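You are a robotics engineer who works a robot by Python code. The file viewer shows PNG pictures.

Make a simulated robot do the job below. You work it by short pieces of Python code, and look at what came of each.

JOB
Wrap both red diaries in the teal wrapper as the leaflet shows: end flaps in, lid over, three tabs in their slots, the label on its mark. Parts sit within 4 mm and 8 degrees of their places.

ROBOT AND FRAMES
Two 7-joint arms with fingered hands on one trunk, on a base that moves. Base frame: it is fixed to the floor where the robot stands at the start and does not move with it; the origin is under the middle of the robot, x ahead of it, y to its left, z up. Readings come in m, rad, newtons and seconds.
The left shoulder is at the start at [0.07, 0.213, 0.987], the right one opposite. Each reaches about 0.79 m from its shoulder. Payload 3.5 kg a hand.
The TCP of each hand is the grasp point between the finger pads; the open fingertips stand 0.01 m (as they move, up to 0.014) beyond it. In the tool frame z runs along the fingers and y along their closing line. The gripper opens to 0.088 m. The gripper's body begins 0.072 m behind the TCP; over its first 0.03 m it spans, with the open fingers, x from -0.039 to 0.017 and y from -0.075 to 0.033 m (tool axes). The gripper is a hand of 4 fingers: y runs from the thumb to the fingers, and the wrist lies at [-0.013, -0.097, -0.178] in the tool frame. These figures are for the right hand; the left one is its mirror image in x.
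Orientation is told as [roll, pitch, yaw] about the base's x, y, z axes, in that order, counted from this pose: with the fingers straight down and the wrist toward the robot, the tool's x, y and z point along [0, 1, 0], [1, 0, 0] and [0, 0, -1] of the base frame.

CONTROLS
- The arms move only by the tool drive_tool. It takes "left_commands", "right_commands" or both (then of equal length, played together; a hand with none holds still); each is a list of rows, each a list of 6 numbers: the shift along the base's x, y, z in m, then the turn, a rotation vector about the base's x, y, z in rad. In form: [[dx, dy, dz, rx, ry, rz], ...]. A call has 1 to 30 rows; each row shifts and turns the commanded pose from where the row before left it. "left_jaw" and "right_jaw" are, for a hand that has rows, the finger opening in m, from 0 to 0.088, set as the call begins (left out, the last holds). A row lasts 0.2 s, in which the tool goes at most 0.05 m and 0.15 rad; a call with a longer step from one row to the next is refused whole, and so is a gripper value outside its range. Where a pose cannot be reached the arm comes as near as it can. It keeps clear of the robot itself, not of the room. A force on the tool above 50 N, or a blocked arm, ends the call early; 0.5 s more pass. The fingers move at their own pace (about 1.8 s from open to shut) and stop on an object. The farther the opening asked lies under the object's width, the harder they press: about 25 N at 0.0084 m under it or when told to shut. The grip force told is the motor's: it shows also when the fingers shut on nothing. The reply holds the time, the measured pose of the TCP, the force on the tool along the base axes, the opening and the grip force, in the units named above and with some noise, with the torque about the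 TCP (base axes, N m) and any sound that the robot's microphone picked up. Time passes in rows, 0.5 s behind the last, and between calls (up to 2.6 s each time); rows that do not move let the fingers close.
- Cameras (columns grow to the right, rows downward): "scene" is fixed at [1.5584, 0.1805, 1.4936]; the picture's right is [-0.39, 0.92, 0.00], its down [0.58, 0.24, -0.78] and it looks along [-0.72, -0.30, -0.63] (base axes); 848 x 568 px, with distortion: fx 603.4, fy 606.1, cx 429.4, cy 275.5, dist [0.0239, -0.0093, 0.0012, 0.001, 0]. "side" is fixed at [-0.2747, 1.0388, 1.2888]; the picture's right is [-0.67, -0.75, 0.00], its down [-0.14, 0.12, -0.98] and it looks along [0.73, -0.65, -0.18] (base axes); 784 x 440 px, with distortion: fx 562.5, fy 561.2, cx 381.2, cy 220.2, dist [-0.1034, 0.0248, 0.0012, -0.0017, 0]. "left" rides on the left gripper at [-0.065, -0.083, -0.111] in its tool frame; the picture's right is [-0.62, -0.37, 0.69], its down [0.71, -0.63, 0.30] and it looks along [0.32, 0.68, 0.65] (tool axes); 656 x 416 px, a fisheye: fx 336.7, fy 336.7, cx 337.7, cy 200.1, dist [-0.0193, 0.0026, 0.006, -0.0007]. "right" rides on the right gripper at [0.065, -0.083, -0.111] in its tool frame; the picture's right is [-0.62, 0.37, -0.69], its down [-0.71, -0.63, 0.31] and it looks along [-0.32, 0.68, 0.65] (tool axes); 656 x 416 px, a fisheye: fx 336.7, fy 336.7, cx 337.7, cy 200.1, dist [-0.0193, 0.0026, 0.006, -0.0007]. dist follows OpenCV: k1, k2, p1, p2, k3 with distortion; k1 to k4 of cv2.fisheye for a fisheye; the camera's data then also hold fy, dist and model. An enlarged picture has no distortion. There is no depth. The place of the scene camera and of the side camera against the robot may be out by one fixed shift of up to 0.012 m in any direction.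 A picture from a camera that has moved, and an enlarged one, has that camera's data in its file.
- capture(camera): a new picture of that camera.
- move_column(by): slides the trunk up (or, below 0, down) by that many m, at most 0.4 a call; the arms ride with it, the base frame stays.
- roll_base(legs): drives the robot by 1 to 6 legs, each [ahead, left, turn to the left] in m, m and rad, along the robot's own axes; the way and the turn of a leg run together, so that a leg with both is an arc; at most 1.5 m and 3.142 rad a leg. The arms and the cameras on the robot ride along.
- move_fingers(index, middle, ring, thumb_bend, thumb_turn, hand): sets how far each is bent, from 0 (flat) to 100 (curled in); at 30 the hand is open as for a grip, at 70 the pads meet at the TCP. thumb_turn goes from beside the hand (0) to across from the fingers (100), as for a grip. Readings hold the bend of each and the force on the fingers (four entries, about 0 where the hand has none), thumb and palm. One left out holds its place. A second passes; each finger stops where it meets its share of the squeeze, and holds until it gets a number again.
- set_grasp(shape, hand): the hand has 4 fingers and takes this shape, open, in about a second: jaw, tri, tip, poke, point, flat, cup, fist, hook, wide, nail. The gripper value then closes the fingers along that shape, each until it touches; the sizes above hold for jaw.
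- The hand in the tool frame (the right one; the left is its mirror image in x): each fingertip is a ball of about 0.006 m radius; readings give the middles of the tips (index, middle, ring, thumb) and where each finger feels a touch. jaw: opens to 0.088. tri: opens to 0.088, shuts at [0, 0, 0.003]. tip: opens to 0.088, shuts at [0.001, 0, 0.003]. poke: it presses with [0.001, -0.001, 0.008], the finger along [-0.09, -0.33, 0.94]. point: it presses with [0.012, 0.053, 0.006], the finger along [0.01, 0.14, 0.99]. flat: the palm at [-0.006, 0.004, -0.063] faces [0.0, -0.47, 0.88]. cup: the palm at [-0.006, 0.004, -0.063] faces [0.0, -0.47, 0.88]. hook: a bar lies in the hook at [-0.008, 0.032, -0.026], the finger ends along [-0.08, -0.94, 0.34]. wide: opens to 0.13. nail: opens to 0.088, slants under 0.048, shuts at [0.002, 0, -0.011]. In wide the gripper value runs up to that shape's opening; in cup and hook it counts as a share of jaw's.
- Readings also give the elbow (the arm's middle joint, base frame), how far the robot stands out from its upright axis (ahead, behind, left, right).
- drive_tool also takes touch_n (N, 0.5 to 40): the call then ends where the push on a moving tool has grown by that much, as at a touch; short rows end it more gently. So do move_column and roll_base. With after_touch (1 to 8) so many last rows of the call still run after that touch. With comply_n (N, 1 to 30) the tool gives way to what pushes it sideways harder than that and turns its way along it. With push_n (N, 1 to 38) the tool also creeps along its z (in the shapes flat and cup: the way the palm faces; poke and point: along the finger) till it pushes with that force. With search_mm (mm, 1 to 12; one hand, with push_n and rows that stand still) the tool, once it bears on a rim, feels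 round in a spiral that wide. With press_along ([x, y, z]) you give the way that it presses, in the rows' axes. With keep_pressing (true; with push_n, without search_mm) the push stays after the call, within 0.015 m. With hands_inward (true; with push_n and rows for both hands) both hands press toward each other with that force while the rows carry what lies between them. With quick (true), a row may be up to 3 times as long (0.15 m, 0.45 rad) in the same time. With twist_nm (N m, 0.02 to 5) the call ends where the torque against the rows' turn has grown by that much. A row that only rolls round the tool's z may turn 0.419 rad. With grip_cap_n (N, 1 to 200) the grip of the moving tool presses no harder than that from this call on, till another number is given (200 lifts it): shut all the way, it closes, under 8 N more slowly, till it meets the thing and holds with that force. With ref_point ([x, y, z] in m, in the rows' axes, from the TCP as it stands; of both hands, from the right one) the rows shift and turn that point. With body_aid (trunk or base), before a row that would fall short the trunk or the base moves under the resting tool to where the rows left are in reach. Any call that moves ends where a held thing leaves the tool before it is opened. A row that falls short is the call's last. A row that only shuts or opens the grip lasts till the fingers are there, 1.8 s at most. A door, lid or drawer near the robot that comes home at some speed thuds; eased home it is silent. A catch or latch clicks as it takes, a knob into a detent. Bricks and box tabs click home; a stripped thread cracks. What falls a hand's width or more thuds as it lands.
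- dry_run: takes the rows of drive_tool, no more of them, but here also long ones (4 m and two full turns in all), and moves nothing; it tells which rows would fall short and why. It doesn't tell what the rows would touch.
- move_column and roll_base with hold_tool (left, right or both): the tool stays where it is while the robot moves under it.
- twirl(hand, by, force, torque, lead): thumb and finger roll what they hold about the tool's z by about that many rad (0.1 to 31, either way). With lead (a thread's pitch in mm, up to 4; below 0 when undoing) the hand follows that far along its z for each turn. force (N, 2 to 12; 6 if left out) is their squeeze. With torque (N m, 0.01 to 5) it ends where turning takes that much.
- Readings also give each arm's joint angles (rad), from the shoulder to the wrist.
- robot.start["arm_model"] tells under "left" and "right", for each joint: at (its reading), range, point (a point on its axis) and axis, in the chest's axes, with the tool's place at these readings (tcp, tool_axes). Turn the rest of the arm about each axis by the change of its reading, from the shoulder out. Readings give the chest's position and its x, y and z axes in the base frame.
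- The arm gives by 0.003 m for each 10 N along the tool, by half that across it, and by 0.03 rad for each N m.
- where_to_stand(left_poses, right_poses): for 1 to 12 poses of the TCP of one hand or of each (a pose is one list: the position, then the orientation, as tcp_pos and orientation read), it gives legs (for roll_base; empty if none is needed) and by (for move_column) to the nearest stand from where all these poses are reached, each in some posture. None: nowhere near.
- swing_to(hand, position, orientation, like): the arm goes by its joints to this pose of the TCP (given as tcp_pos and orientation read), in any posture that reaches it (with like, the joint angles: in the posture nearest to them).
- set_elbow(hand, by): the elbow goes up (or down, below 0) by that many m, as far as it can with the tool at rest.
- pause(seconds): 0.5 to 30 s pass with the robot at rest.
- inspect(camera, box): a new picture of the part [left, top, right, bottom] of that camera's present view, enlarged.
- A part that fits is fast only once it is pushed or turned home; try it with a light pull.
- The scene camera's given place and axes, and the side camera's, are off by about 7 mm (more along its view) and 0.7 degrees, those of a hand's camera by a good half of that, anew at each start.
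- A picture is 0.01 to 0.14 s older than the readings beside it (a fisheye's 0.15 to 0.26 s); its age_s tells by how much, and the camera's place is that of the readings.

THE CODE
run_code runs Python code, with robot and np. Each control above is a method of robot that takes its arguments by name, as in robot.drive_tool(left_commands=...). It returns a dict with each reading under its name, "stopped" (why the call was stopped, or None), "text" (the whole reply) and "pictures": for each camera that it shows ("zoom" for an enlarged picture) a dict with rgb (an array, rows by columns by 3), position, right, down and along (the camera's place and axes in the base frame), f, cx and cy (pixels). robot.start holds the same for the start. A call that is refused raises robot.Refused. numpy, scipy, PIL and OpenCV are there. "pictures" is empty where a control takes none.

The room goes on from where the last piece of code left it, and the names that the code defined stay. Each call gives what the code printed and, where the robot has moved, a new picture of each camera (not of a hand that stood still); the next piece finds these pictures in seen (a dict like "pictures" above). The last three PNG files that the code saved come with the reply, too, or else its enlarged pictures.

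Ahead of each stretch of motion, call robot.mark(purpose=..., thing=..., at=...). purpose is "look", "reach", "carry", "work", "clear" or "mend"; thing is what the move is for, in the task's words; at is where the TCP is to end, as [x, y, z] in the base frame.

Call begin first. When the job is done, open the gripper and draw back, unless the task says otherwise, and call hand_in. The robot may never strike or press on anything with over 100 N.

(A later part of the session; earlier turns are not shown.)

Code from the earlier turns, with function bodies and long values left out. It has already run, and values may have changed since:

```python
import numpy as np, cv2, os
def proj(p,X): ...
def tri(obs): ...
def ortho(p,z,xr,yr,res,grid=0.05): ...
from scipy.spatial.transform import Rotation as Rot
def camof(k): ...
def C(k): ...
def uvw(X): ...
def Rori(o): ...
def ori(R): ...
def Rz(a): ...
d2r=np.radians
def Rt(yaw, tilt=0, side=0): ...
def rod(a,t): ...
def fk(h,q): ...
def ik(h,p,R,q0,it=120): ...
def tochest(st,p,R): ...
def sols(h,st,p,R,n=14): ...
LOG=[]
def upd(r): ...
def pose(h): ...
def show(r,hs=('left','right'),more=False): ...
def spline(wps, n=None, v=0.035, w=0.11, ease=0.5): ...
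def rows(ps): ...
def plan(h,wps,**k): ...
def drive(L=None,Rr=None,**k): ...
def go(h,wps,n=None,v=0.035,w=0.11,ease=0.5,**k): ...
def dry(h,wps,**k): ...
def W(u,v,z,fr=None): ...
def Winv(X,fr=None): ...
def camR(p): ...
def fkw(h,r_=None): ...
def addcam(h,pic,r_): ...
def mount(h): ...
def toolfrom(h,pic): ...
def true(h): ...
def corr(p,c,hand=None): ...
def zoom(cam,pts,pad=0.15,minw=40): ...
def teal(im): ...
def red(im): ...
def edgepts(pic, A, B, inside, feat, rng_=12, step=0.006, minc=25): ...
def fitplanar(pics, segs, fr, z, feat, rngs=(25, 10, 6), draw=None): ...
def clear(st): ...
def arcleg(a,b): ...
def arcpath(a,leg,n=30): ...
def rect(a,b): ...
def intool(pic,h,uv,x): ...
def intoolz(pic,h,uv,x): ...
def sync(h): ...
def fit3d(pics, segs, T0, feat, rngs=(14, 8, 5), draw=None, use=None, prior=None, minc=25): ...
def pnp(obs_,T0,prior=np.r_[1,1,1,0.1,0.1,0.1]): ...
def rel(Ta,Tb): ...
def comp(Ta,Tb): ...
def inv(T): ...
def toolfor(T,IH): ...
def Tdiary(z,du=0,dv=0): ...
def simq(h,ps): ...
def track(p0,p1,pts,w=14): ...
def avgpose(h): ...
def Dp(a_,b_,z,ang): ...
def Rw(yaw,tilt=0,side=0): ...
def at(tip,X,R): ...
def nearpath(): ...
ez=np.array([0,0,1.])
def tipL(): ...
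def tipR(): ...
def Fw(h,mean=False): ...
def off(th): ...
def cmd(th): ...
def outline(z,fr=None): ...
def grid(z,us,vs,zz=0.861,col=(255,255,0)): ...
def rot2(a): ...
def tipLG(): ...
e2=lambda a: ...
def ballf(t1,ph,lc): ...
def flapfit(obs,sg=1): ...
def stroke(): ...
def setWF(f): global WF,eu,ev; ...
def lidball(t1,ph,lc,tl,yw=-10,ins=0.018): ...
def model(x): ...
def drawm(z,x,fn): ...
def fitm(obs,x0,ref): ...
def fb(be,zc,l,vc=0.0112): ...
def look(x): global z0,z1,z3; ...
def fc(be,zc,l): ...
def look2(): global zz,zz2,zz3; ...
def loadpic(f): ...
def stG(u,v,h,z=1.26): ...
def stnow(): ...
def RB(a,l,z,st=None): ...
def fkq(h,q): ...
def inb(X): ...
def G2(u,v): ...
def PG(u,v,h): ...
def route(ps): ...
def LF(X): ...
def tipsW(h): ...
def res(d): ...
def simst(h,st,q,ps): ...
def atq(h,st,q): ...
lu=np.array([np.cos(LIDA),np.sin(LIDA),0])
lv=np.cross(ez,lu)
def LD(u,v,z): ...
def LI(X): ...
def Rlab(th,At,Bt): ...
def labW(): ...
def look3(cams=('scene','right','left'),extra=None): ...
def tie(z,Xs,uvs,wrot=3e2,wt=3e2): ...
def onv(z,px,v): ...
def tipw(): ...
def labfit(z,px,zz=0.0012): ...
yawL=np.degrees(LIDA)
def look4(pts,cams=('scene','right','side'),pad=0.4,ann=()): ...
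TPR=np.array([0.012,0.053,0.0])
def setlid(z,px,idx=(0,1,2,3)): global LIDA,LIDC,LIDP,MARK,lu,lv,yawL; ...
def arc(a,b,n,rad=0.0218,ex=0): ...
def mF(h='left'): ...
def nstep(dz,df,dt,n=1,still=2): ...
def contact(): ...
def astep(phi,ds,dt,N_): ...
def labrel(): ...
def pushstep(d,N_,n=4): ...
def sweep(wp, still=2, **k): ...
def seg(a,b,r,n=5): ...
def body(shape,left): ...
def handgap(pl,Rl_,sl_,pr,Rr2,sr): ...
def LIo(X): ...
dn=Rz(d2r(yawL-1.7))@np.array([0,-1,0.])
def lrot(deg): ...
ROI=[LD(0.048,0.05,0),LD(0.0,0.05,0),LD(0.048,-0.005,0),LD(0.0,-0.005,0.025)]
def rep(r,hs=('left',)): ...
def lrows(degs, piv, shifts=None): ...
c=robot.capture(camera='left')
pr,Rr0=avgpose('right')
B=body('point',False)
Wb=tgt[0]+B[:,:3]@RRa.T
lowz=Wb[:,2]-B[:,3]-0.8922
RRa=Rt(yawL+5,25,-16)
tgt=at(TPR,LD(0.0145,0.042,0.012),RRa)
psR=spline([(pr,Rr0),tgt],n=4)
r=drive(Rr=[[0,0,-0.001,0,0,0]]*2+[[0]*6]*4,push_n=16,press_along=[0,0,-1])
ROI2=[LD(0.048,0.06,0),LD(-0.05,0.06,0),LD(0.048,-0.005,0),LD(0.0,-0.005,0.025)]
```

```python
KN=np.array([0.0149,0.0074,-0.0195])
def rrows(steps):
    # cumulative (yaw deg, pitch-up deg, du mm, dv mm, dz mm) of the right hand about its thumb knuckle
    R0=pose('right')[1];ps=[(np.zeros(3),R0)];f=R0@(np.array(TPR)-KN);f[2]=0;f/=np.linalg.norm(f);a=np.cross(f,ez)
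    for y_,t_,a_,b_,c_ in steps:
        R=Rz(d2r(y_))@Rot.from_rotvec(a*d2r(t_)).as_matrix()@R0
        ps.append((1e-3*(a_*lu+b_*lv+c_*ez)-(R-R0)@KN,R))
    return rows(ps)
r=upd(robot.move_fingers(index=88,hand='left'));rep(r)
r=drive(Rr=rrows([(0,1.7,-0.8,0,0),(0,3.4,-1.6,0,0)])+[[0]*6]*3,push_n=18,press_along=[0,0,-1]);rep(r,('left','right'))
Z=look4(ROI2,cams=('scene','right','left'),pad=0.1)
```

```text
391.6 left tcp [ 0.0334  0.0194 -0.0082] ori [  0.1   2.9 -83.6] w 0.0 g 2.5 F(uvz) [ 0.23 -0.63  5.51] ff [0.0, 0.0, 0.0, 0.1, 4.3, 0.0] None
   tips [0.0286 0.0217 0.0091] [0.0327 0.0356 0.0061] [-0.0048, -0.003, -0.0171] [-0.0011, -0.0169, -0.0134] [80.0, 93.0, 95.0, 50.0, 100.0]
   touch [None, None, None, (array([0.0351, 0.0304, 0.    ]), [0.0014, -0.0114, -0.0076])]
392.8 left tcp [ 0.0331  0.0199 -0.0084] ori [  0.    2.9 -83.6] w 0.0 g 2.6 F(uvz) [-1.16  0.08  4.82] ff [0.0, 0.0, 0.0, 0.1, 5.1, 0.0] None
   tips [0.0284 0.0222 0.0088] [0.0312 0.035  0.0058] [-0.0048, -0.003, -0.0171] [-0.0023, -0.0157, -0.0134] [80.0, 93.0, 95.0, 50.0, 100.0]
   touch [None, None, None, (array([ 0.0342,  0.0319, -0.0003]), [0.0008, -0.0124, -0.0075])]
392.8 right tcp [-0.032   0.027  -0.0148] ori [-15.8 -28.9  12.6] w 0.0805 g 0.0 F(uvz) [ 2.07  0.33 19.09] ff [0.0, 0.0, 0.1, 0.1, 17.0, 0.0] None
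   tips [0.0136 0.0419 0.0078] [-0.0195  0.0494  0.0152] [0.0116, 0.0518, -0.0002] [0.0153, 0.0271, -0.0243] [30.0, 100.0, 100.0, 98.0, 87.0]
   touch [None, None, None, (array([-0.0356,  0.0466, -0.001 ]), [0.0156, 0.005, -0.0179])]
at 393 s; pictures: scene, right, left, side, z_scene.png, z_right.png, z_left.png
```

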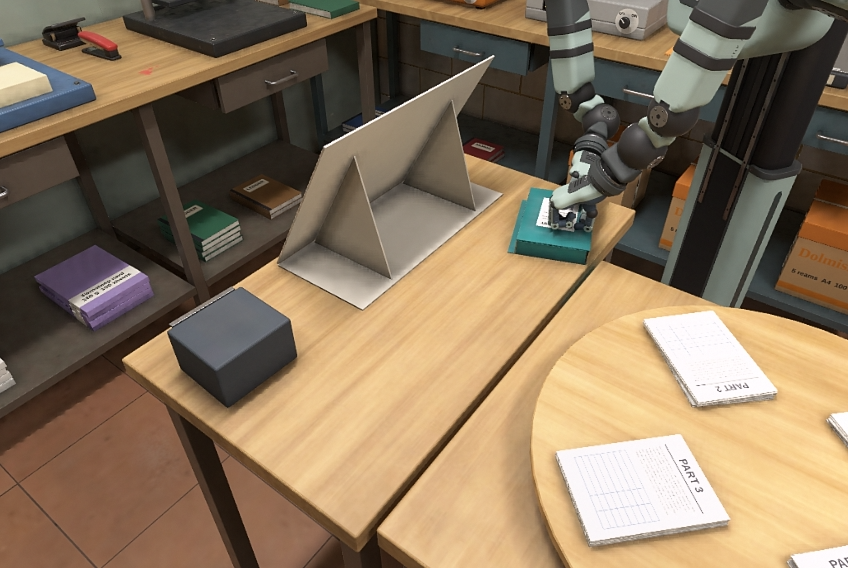

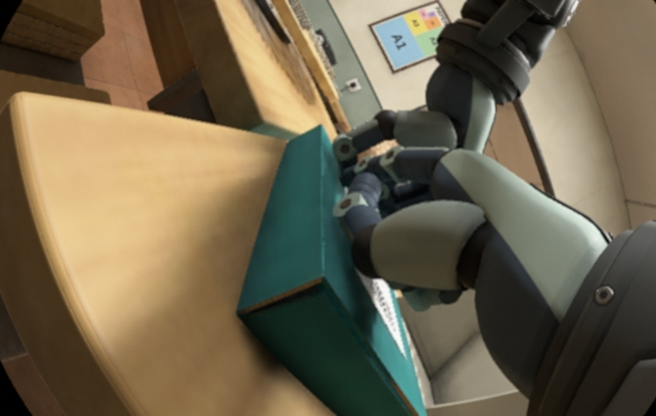

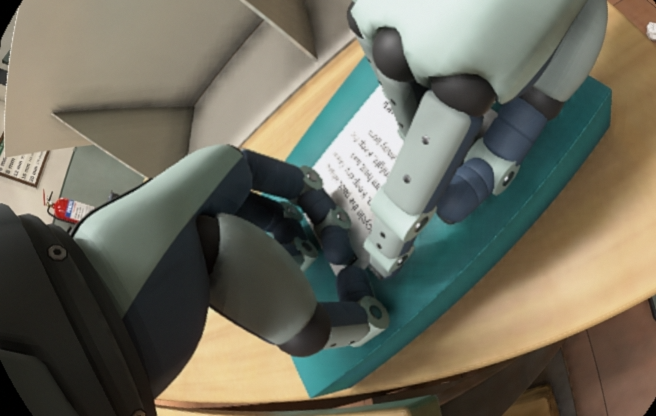

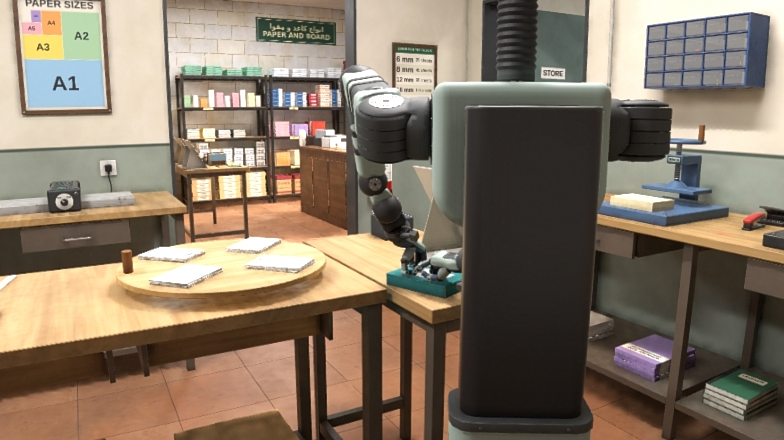

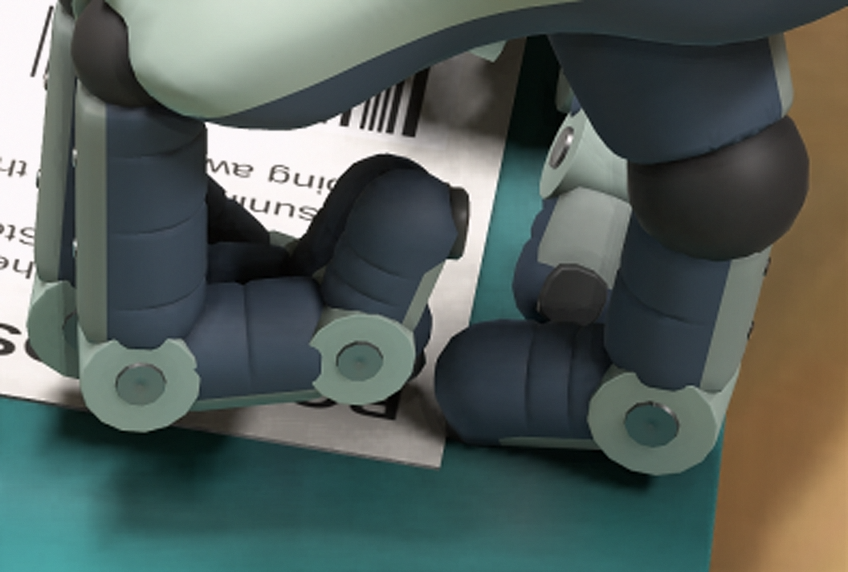

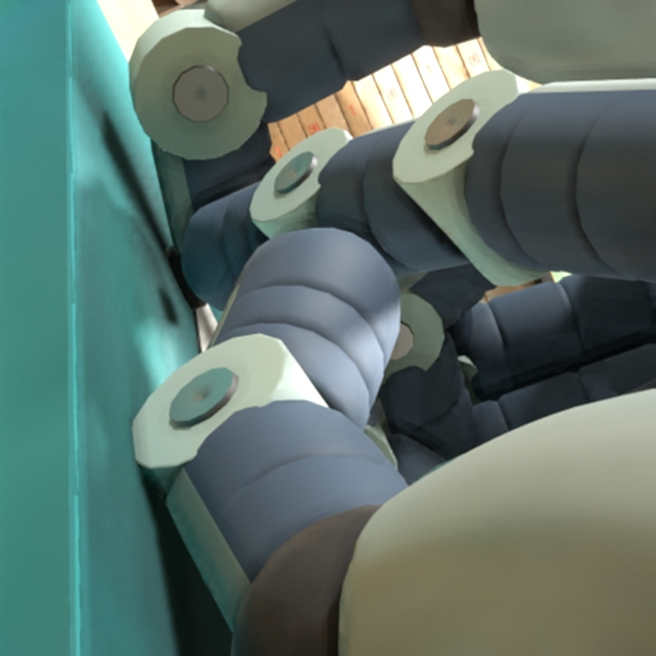

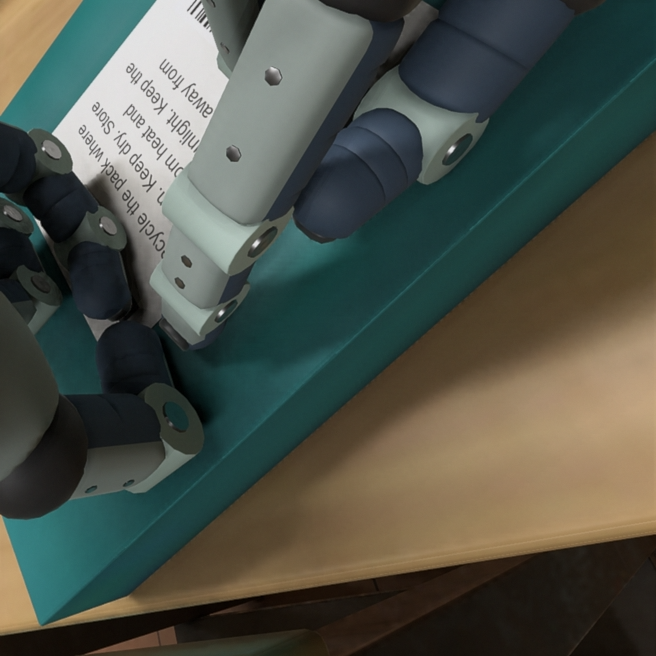

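```python
r=drive(L=[list(0.0045*dn/3)+[0,0,0]]*3+[[0]*6]*2,push_n=4.5,press_along=[0,0,-1]);rep(r,('left','right'))
Z=look4(ROI,cams=('scene','left'),pad=0.2)
```

```text
394.3 left tcp [ 0.0337  0.0159 -0.008 ] ori [  0.2   3.  -83.6] w 0.0002 g 2.5 F(uvz) [-0.52  1.37  4.61] ff [0.0, 0.1, 0.0, 0.1, 5.0, 0.0] None
   tips [0.0289 0.0181 0.0092] [0.0335 0.0334 0.0061] [-0.0048, -0.003, -0.0171] [-0.0006, -0.0182, -0.0132] [80.0, 93.0, 95.0, 50.0, 100.0]
   touch [None, None, None, (array([ 0.0356,  0.0294, -0.0006]), [0.0016, -0.0139, -0.0067])]
394.3 right tcp [-0.0318  0.0273 -0.0148] ori [-15.8 -28.9  12.6] w 0.0805 g 0.0 F(uvz) [ 2.23  0.64 18.89] ff [0.0, 0.1, 0.1, 0.0, 18.0, 0.0] None
   tips [0.0139 0.0423 0.0077] [-0.0206  0.0499  0.0151] [0.0116, 0.0518, -0.0002] [0.0154, 0.0259, -0.025] [30.0, 100.0, 100.0, 97.0, 87.0]
   touch [None, None, None, (array([-0.0359,  0.0462, -0.0005]), [0.0147, 0.0047, -0.0185])]
at 394 s; pictures: scene, left, side, z_scene.png, z_left.png
```

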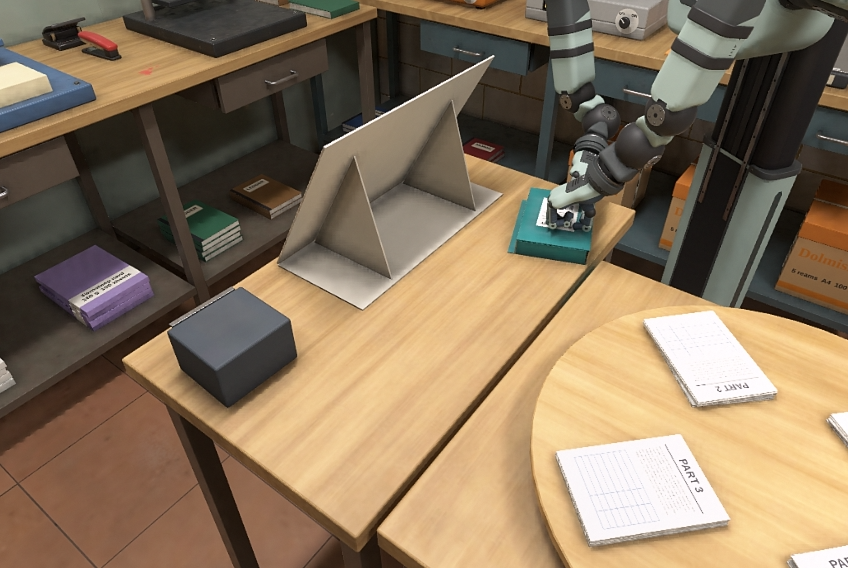

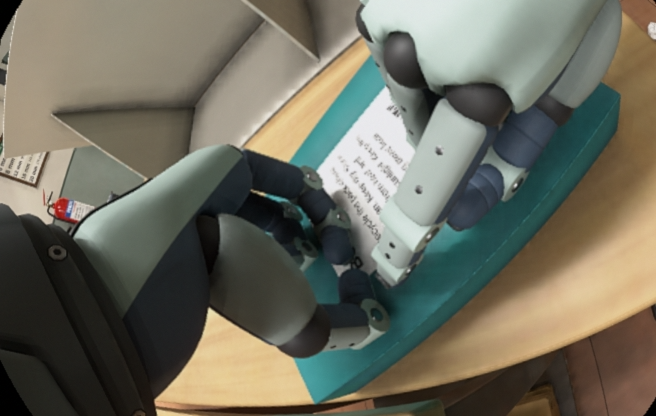

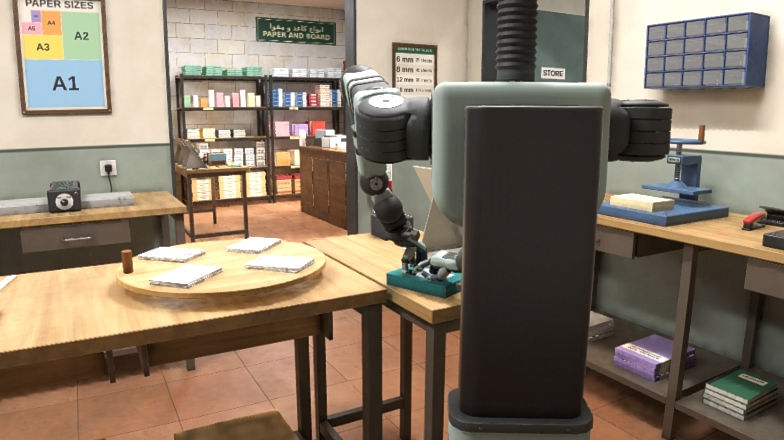

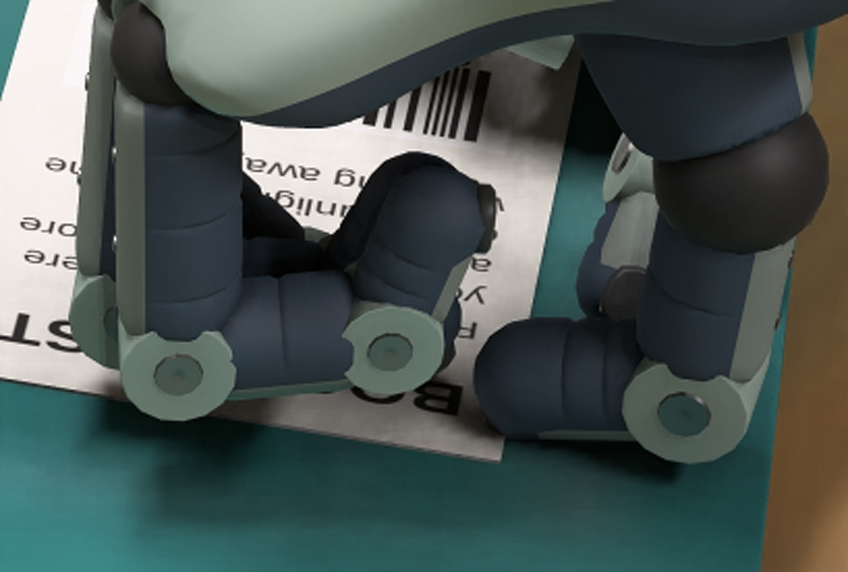

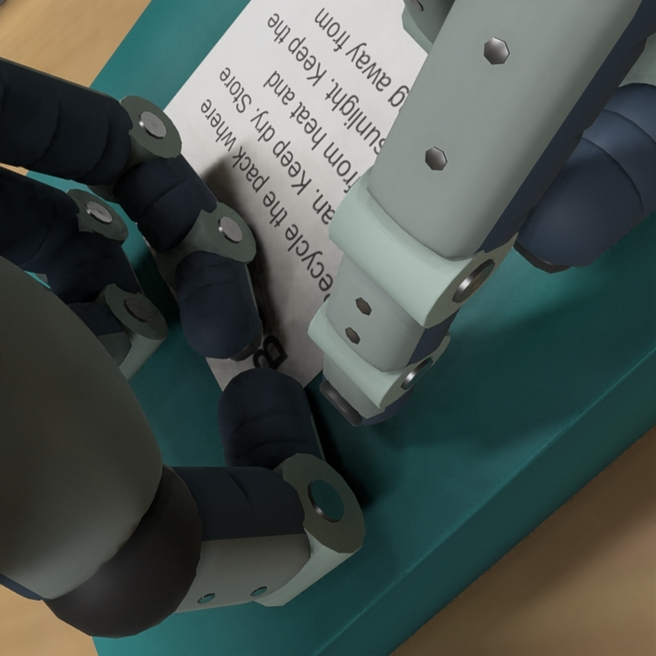

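```python
NPc=[0.001,-0.014,-0.006]
r=drive(L=lrows([-0.5,-1,-1.5,-1.5],NPc,[(0,0.5,3),(0,4.5,4.5),(0,8.5,3.5),(0,9,0.5)]));rep(r)
r=drive(L=[[0]*6]*2+[list(0.0105*dn/5)+[0,0,0]]*5+[[0]*6]*2,push_n=4.5,press_along=[0,0,-1]);rep(r,('left','right'))
Z=look4(ROI,cams=('scene','left'),pad=0.2)
```

```text
395.4 left tcp [ 0.0329  0.025  -0.0092] ori [  0.2   4.7 -83.8] w 0.0009 g 0.6 F(uvz) [ 1.29 -0.18  2.2 ] ff [0.0, 0.0, 0.0, 0.1, 1.7, 0.0] None
   tips [0.0281 0.0267 0.0081] [0.0321 0.0413 0.0049] [-0.0048, -0.003, -0.0171] [-0.0013, -0.0174, -0.0127] [80.0, 93.0, 95.0, 50.0, 100.0]
   touch [None, None, None, (array([ 0.0352,  0.0372, -0.0023]), [0.002, -0.0128, -0.0058])]
397.4 left tcp [ 0.0334  0.0173 -0.0078] ori [  0.1   4.9 -83.8] w 0.0009 g 4.4 F(uvz) [-0.24  5.27  6.78] ff [0.1, 0.1, 0.1, 0.0, 8.9, 0.0] None
   tips [0.0281 0.021  0.0104] [0.0336 0.0349 0.0056] [-0.0054, -0.0051, -0.0179] [-0.0003, -0.0187, -0.0119] [81.0, 93.0, 95.0, 50.0, 100.0]
   touch [None, None, None, (array([ 0.0359,  0.0311, -0.    ]), [0.0021, -0.0145, -0.0066])]
397.4 right tcp [-0.0321  0.0263 -0.0154] ori [-15.9 -28.9  12.7] w 0.0805 g 0.0 F(uvz) [ 0.51 -0.82 16.28] ff [0.0, 0.1, 0.1, 0.0, 16.4, 0.1] None
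   tips [0.0136 0.0413 0.007 ] [-0.0196  0.0485  0.0153] [0.0116, 0.0518, -0.0002] [0.0148, 0.0274, -0.025] [30.0, 100.0, 100.0, 99.0, 87.0]
   touch [None, None, None, (array([-0.0366,  0.0457, -0.0008]), [0.015, 0.0046, -0.019])]
at 397 s; pictures: scene, side, z_scene.png, z_left.png
```

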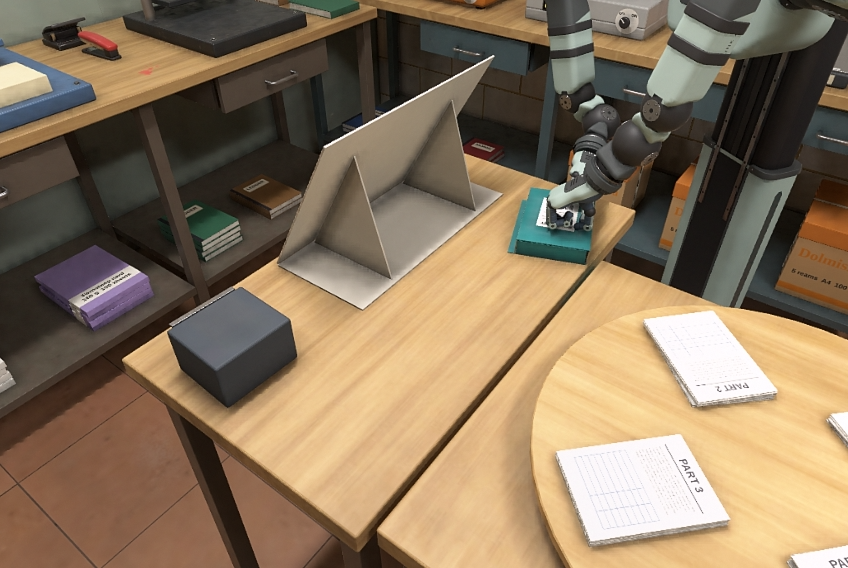

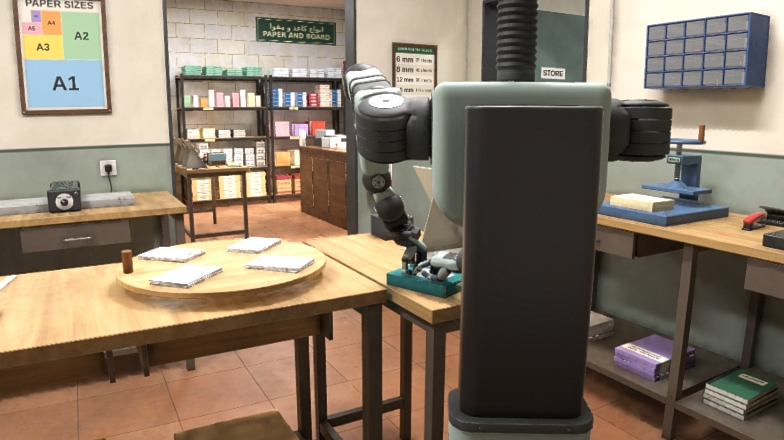

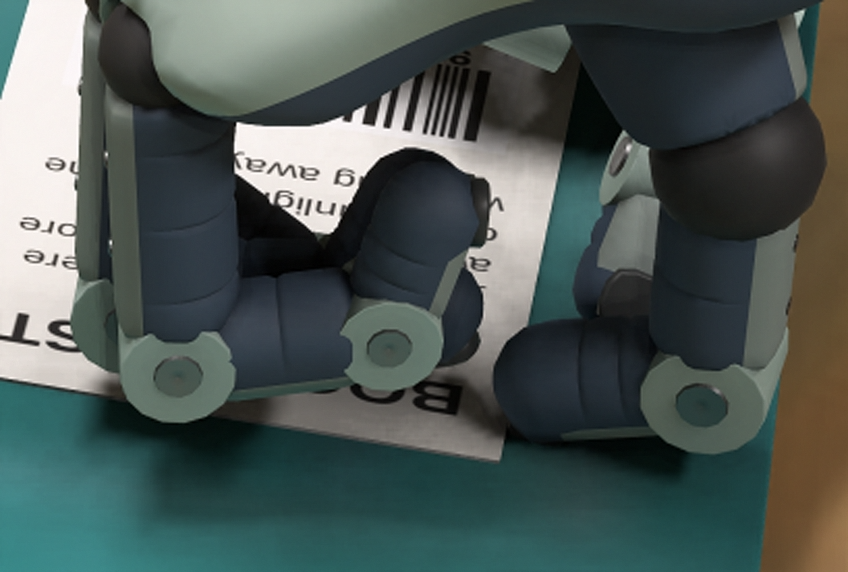

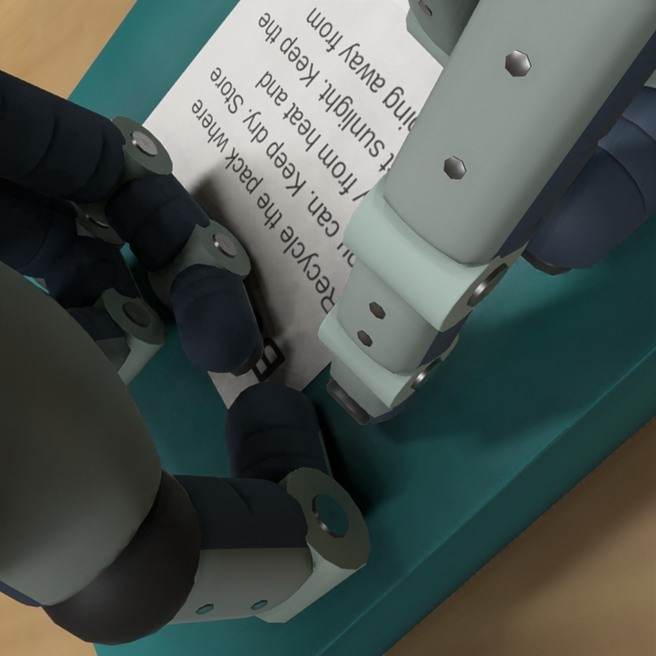

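```python
Lw=[(2.6,2.1),(4.1,4.85),(4.35,9.0),(5.3,12.8),(5.8,14.0),(6.2,14.6),(6.4,14.85)]
Lr=lrows([0]*7,NPc,[(0,-f,u_) for f,u_ in Lw])
Rw=rrows([(y_,0,0,0,0) for y_ in(0,0,0,-2.5,-7,-10.5,-12.5)])
robot.mark(purpose='mend',thing='label',at=(pose('left')[0]+0.005*dn+0.012*ez).tolist())
r=drive(L=Lr+[[0]*6]*2,Rr=Rw+[[0]*6]*2);rep(r,('left','right'))
Z=look4(ROI,cams=('scene','left','right'),pad=0.2)
```

```text
399.9 left tcp [0.0322 0.0073 0.0058] ori [  0.1   4.7 -83.8] w 0.0008 g 0.0 F(uvz) [ 0.3  -0.02 -0.14] ff [0.0, 0.0, 0.0, 0.0, 0.0, 0.0] None
   tips [0.0269 0.0111 0.0241] [0.0324 0.025  0.0193] [-0.0054, -0.0051, -0.0179] [-0.0003, -0.0187, -0.0119] [81.0, 93.0, 95.0, 50.0, 100.0]
399.9 right tcp [-0.0369  0.0266 -0.0151] ori [-15.7 -28.8   0. ] w 0.0805 g 0.0 F(uvz) [ 0.17 -0.97 17.12] ff [0.0, 0.0, 0.0, 0.0, 17.0, 0.0] None
   tips [0.011  0.0312 0.0073] [-0.0198  0.0454  0.0157] [0.0116, 0.0518, -0.0002] [0.0148, 0.0274, -0.025] [30.0, 100.0, 100.0, 98.0, 87.0]
   touch [None, None, None, (array([-0.0367,  0.0465, -0.0013]), [0.0154, 0.0044, -0.0182])]
at 400 s; pictures: scene, right, left, side, z_scene.png, z_left.png, z_right.png
```

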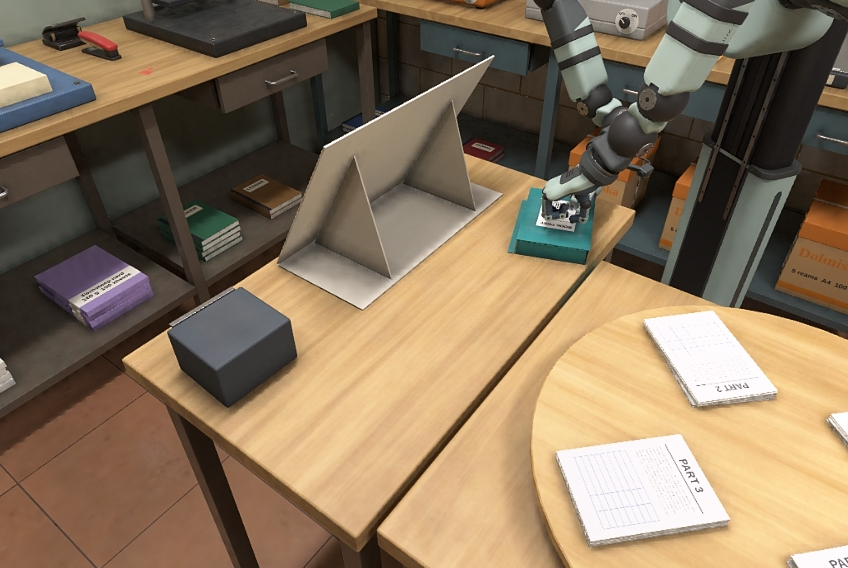

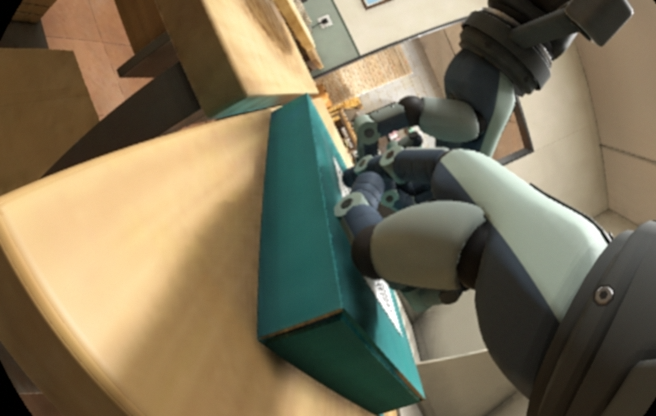

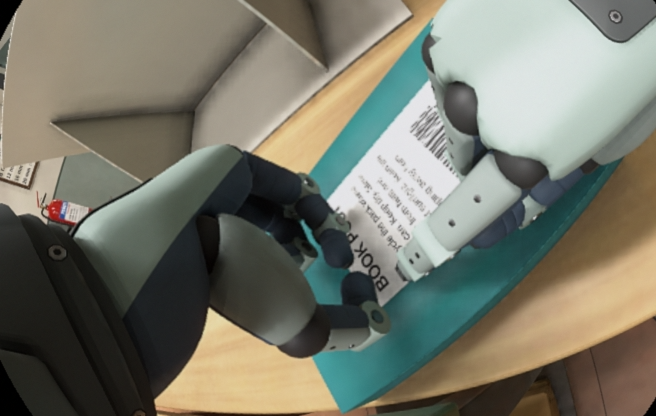

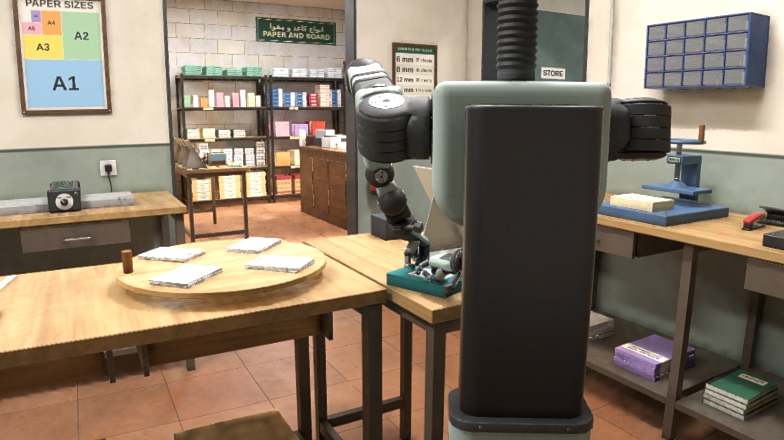

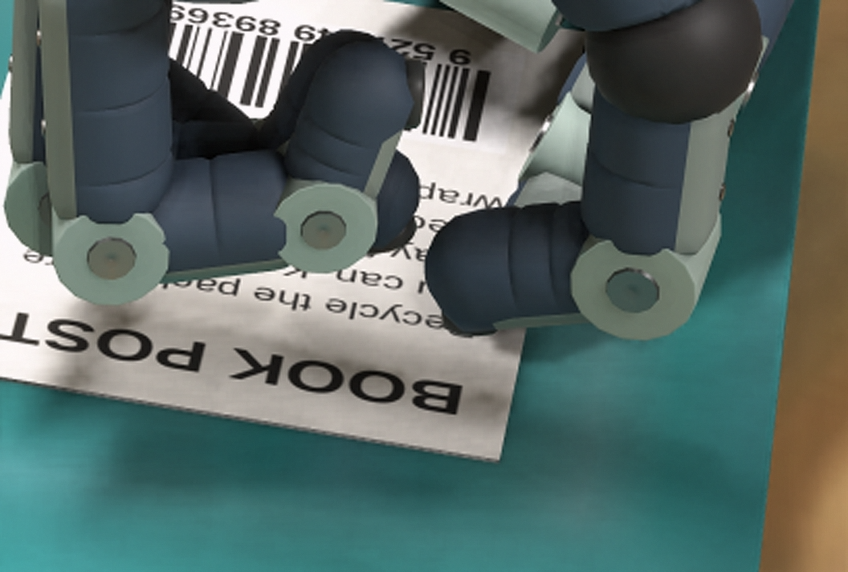

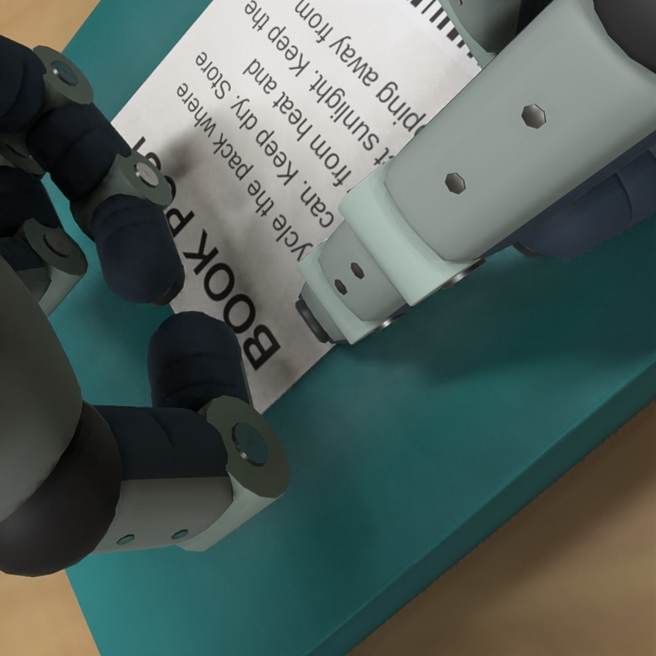

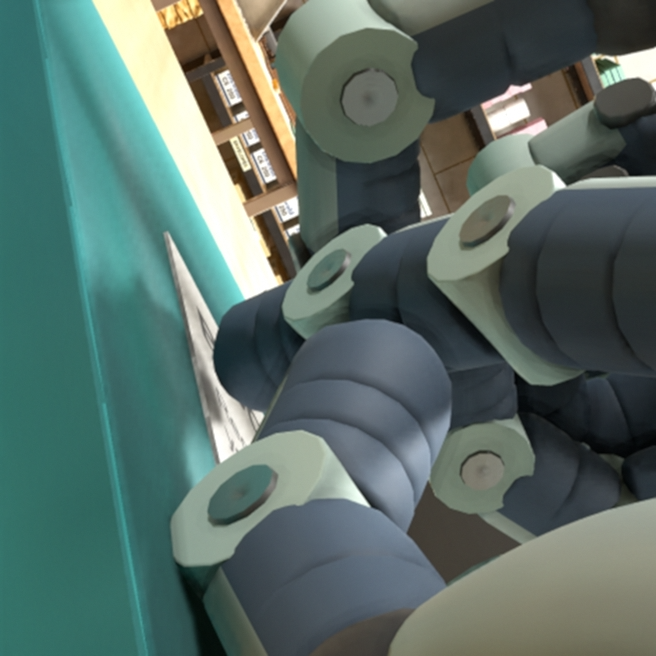

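```python
p,R=avgpose('left');nl=LI(p+R@np.array(NPc));print(nl)
dv=(0.0375-nl[1])*1e3;dz=(-0.0005-nl[2])*1e3
Lr=lrows([0,0.3,0.6,1.0,1.2],NPc,[(0.2,dv*.3,0),(0.5,dv*.7,dz*.15),(0.7,dv*.95,dz*.5),(0.8,dv,dz*.85),(0.8,dv,dz)])
Rw=rrows([(y_,0,0,0,-0.3*i/4) for i,y_ in enumerate((2.5,6,9,11,11.5))])
robot.mark(purpose='mend',thing='label',at=LD(0.033,0.017,-0.007).tolist())
r=drive(L=Lr,Rr=Rw);rep(r,('left','right'))
r=drive(L=[[0]*6]*2+[list(0.012*dn/5)+[0,0,0]]*5+[[0]*6]*2,push_n=4.5,press_along=[0,0,-1]);rep(r,('left','right'))
Z=look4(ROI,cams=('scene','left','right'),pad=0.2)
```

```text
[0.03361234 0.0207345  0.0129926 ]
401.4 left tcp [ 0.0343  0.0247 -0.0071] ori [ -0.1   3.6 -83.8] w 0.0003 g 0.7 F(uvz) [-0.33  0.55  2.3 ] ff [0.0, 0.0, 0.1, 0.0, 2.3, 0.1] None
   tips [0.029  0.0288 0.0111] [0.034  0.0423 0.0061] [-0.0054, -0.0051, -0.0179] [-0.0009, -0.0184, -0.012] [81.0, 93.0, 95.0, 50.0, 100.0]
   touch [None, None, None, (array([ 0.0364,  0.0385, -0.0006]), [0.0017, -0.0142, -0.0056])]
401.4 right tcp [-0.0333  0.0261 -0.0155] ori [-15.6 -28.9  11.1] w 0.0805 g 0.1 F(uvz) [ 0.11  0.09 15.2 ] ff [0.0, 0.0, 0.1, 0.0, 16.5, 0.0] None
   tips [0.0127 0.0399 0.007 ] [-0.0217  0.0481  0.0163] [0.0116, 0.0518, -0.0002] [0.0147, 0.0266, -0.0266] [30.0, 100.0, 100.0, 98.0, 87.0]
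   touch [None, None, None, (array([-0.0367,  0.0453, -0.0005]), [0.0148, 0.0052, -0.0189])]
403.6 left tcp [ 0.034   0.016  -0.0067] ori [ -0.1   3.6 -83.8] w 0.0017 g 4.4 F(uvz) [0.57 6.61 6.33] ff [0.1, 0.0, 0.0, 0.0, 9.5, 0.0] None
   tips [0.0288 0.0201 0.0115] [0.0336 0.0354 0.0055] [-0.0054, -0.0051, -0.0179] [-0.0011, -0.0201, -0.011] [81.0, 93.0, 95.0, 50.0, 100.0]
   touch [None, None, None, (array([ 0.037 ,  0.0307, -0.0009]), [0.0025, -0.0151, -0.0049])]
403.6 right tcp [-0.0324  0.0273 -0.0155] ori [-15.7 -29.1  11.6] w 0.0805 g 0.1 F(uvz) [-0.14 -0.78 16.15] ff [0.0, 0.1, 0.0, 0.1, 16.5, 0.0] None
   tips [0.0135 0.0415 0.0071] [-0.0199  0.0487  0.0162] [0.0116, 0.0518, -0.0002] [0.0141, 0.0275, -0.0257] [30.0, 100.0, 100.0, 98.0, 88.0]
   touch [None, None, None, (array([-0.0361,  0.0467, -0.0006]), [0.015, 0.0051, -0.019])]
at 404 s; pictures: scene, right, left, side, z_scene.png, z_left.png, z_right.png
```

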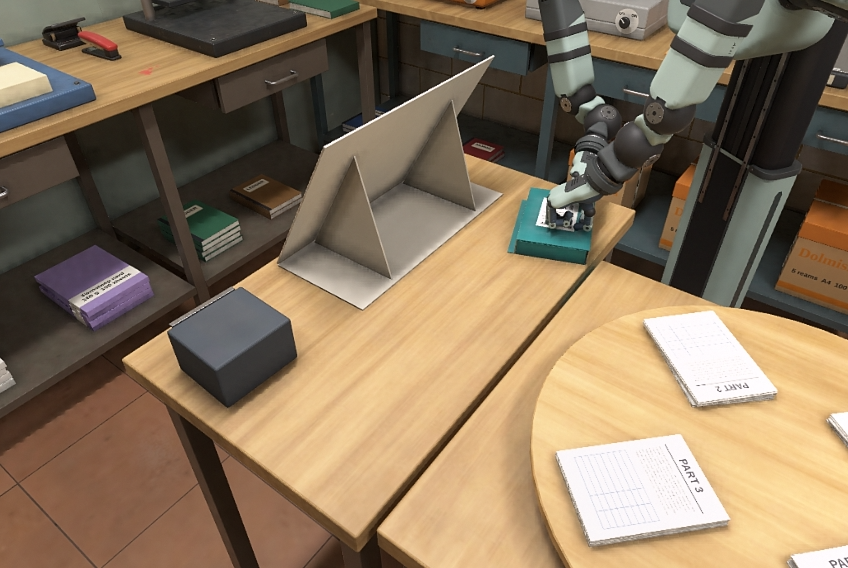

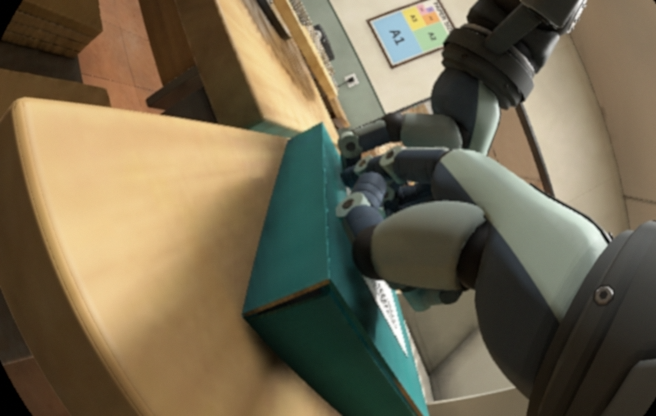

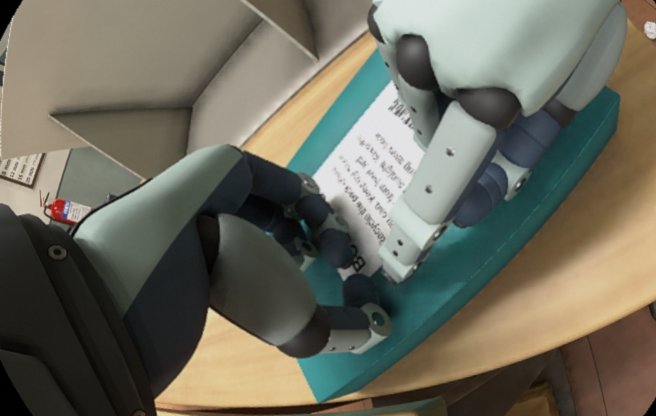

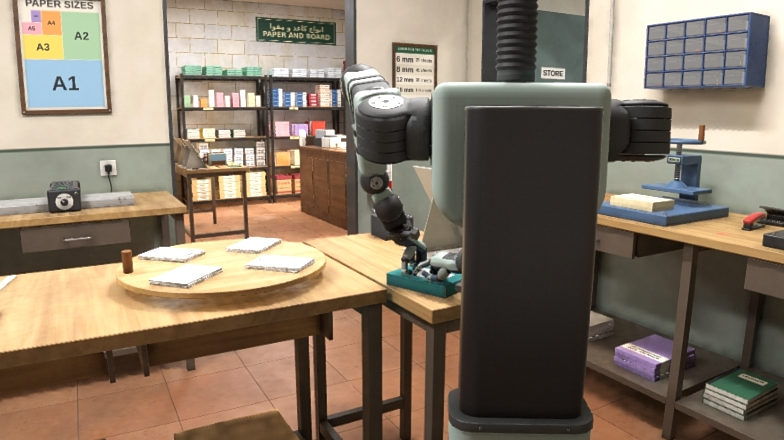

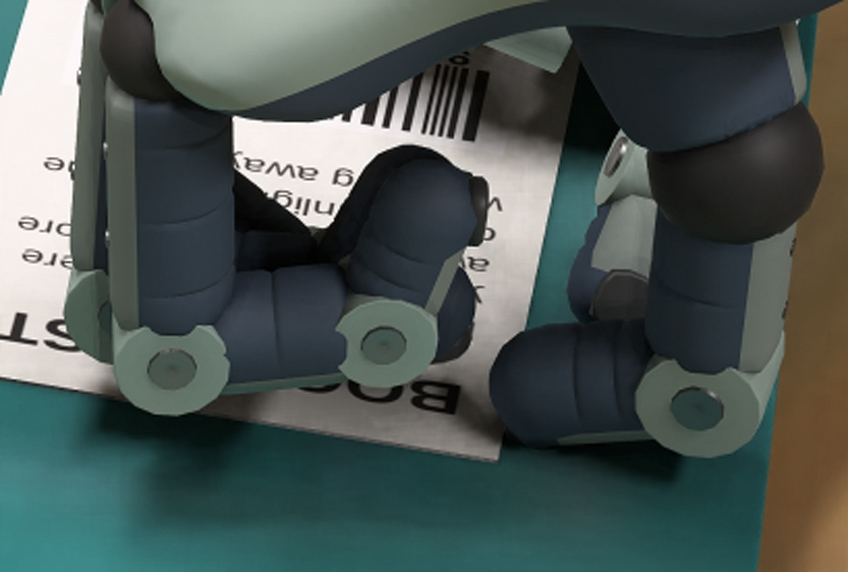

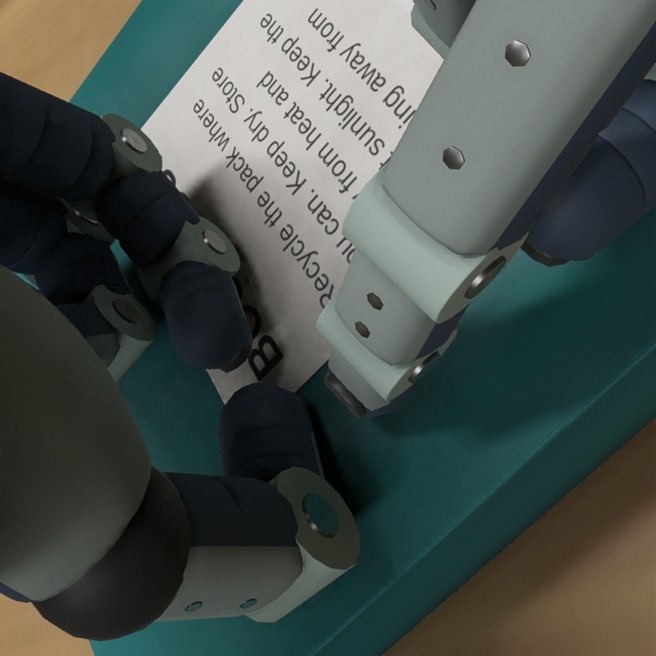

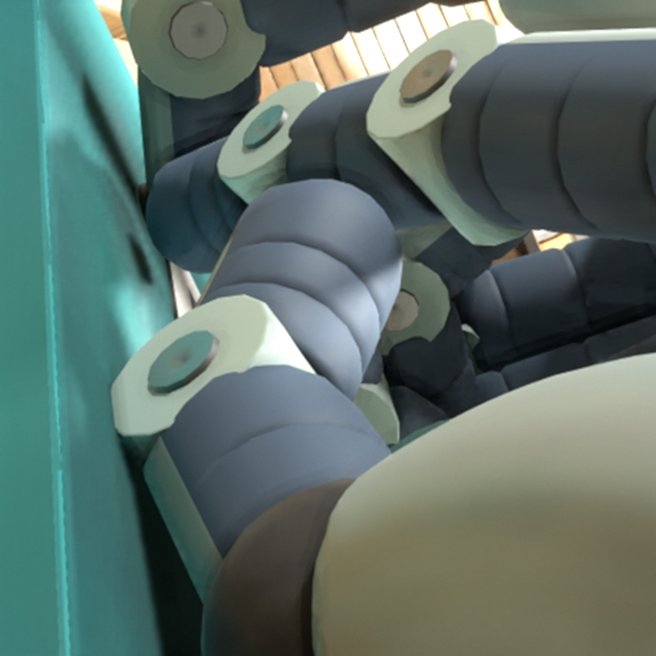

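```python
Lw=[(1.2,2.2),(2.2,4.4),(2.4,6.8),(2.6,8.8)]
r=drive(L=lrows([0]*4,NPc,[(0,-f,u_) for f,u_ in Lw]));rep(r,('left',))
Z=look4(ROI,cams=('scene','left','right'),pad=0.2)
```

```text
404.9 left tcp [0.0338 0.0095 0.0002] ori [ -0.1   3.4 -83.8] w 0.0004 g 0.1 F(uvz) [ 0.48 -0.17  0.1 ] ff [0.1, 0.0, 0.1, 0.0, 0.0, 0.0] None
   tips [0.0285 0.0137 0.0184] [0.0335 0.0272 0.0125] [-0.0054, -0.0051, -0.0179] [-0.0009, -0.0184, -0.0112] [81.0, 93.0, 95.0, 50.0, 100.0]
at 405 s; pictures: scene, left, side, z_scene.png, z_left.png, z_right.png
```

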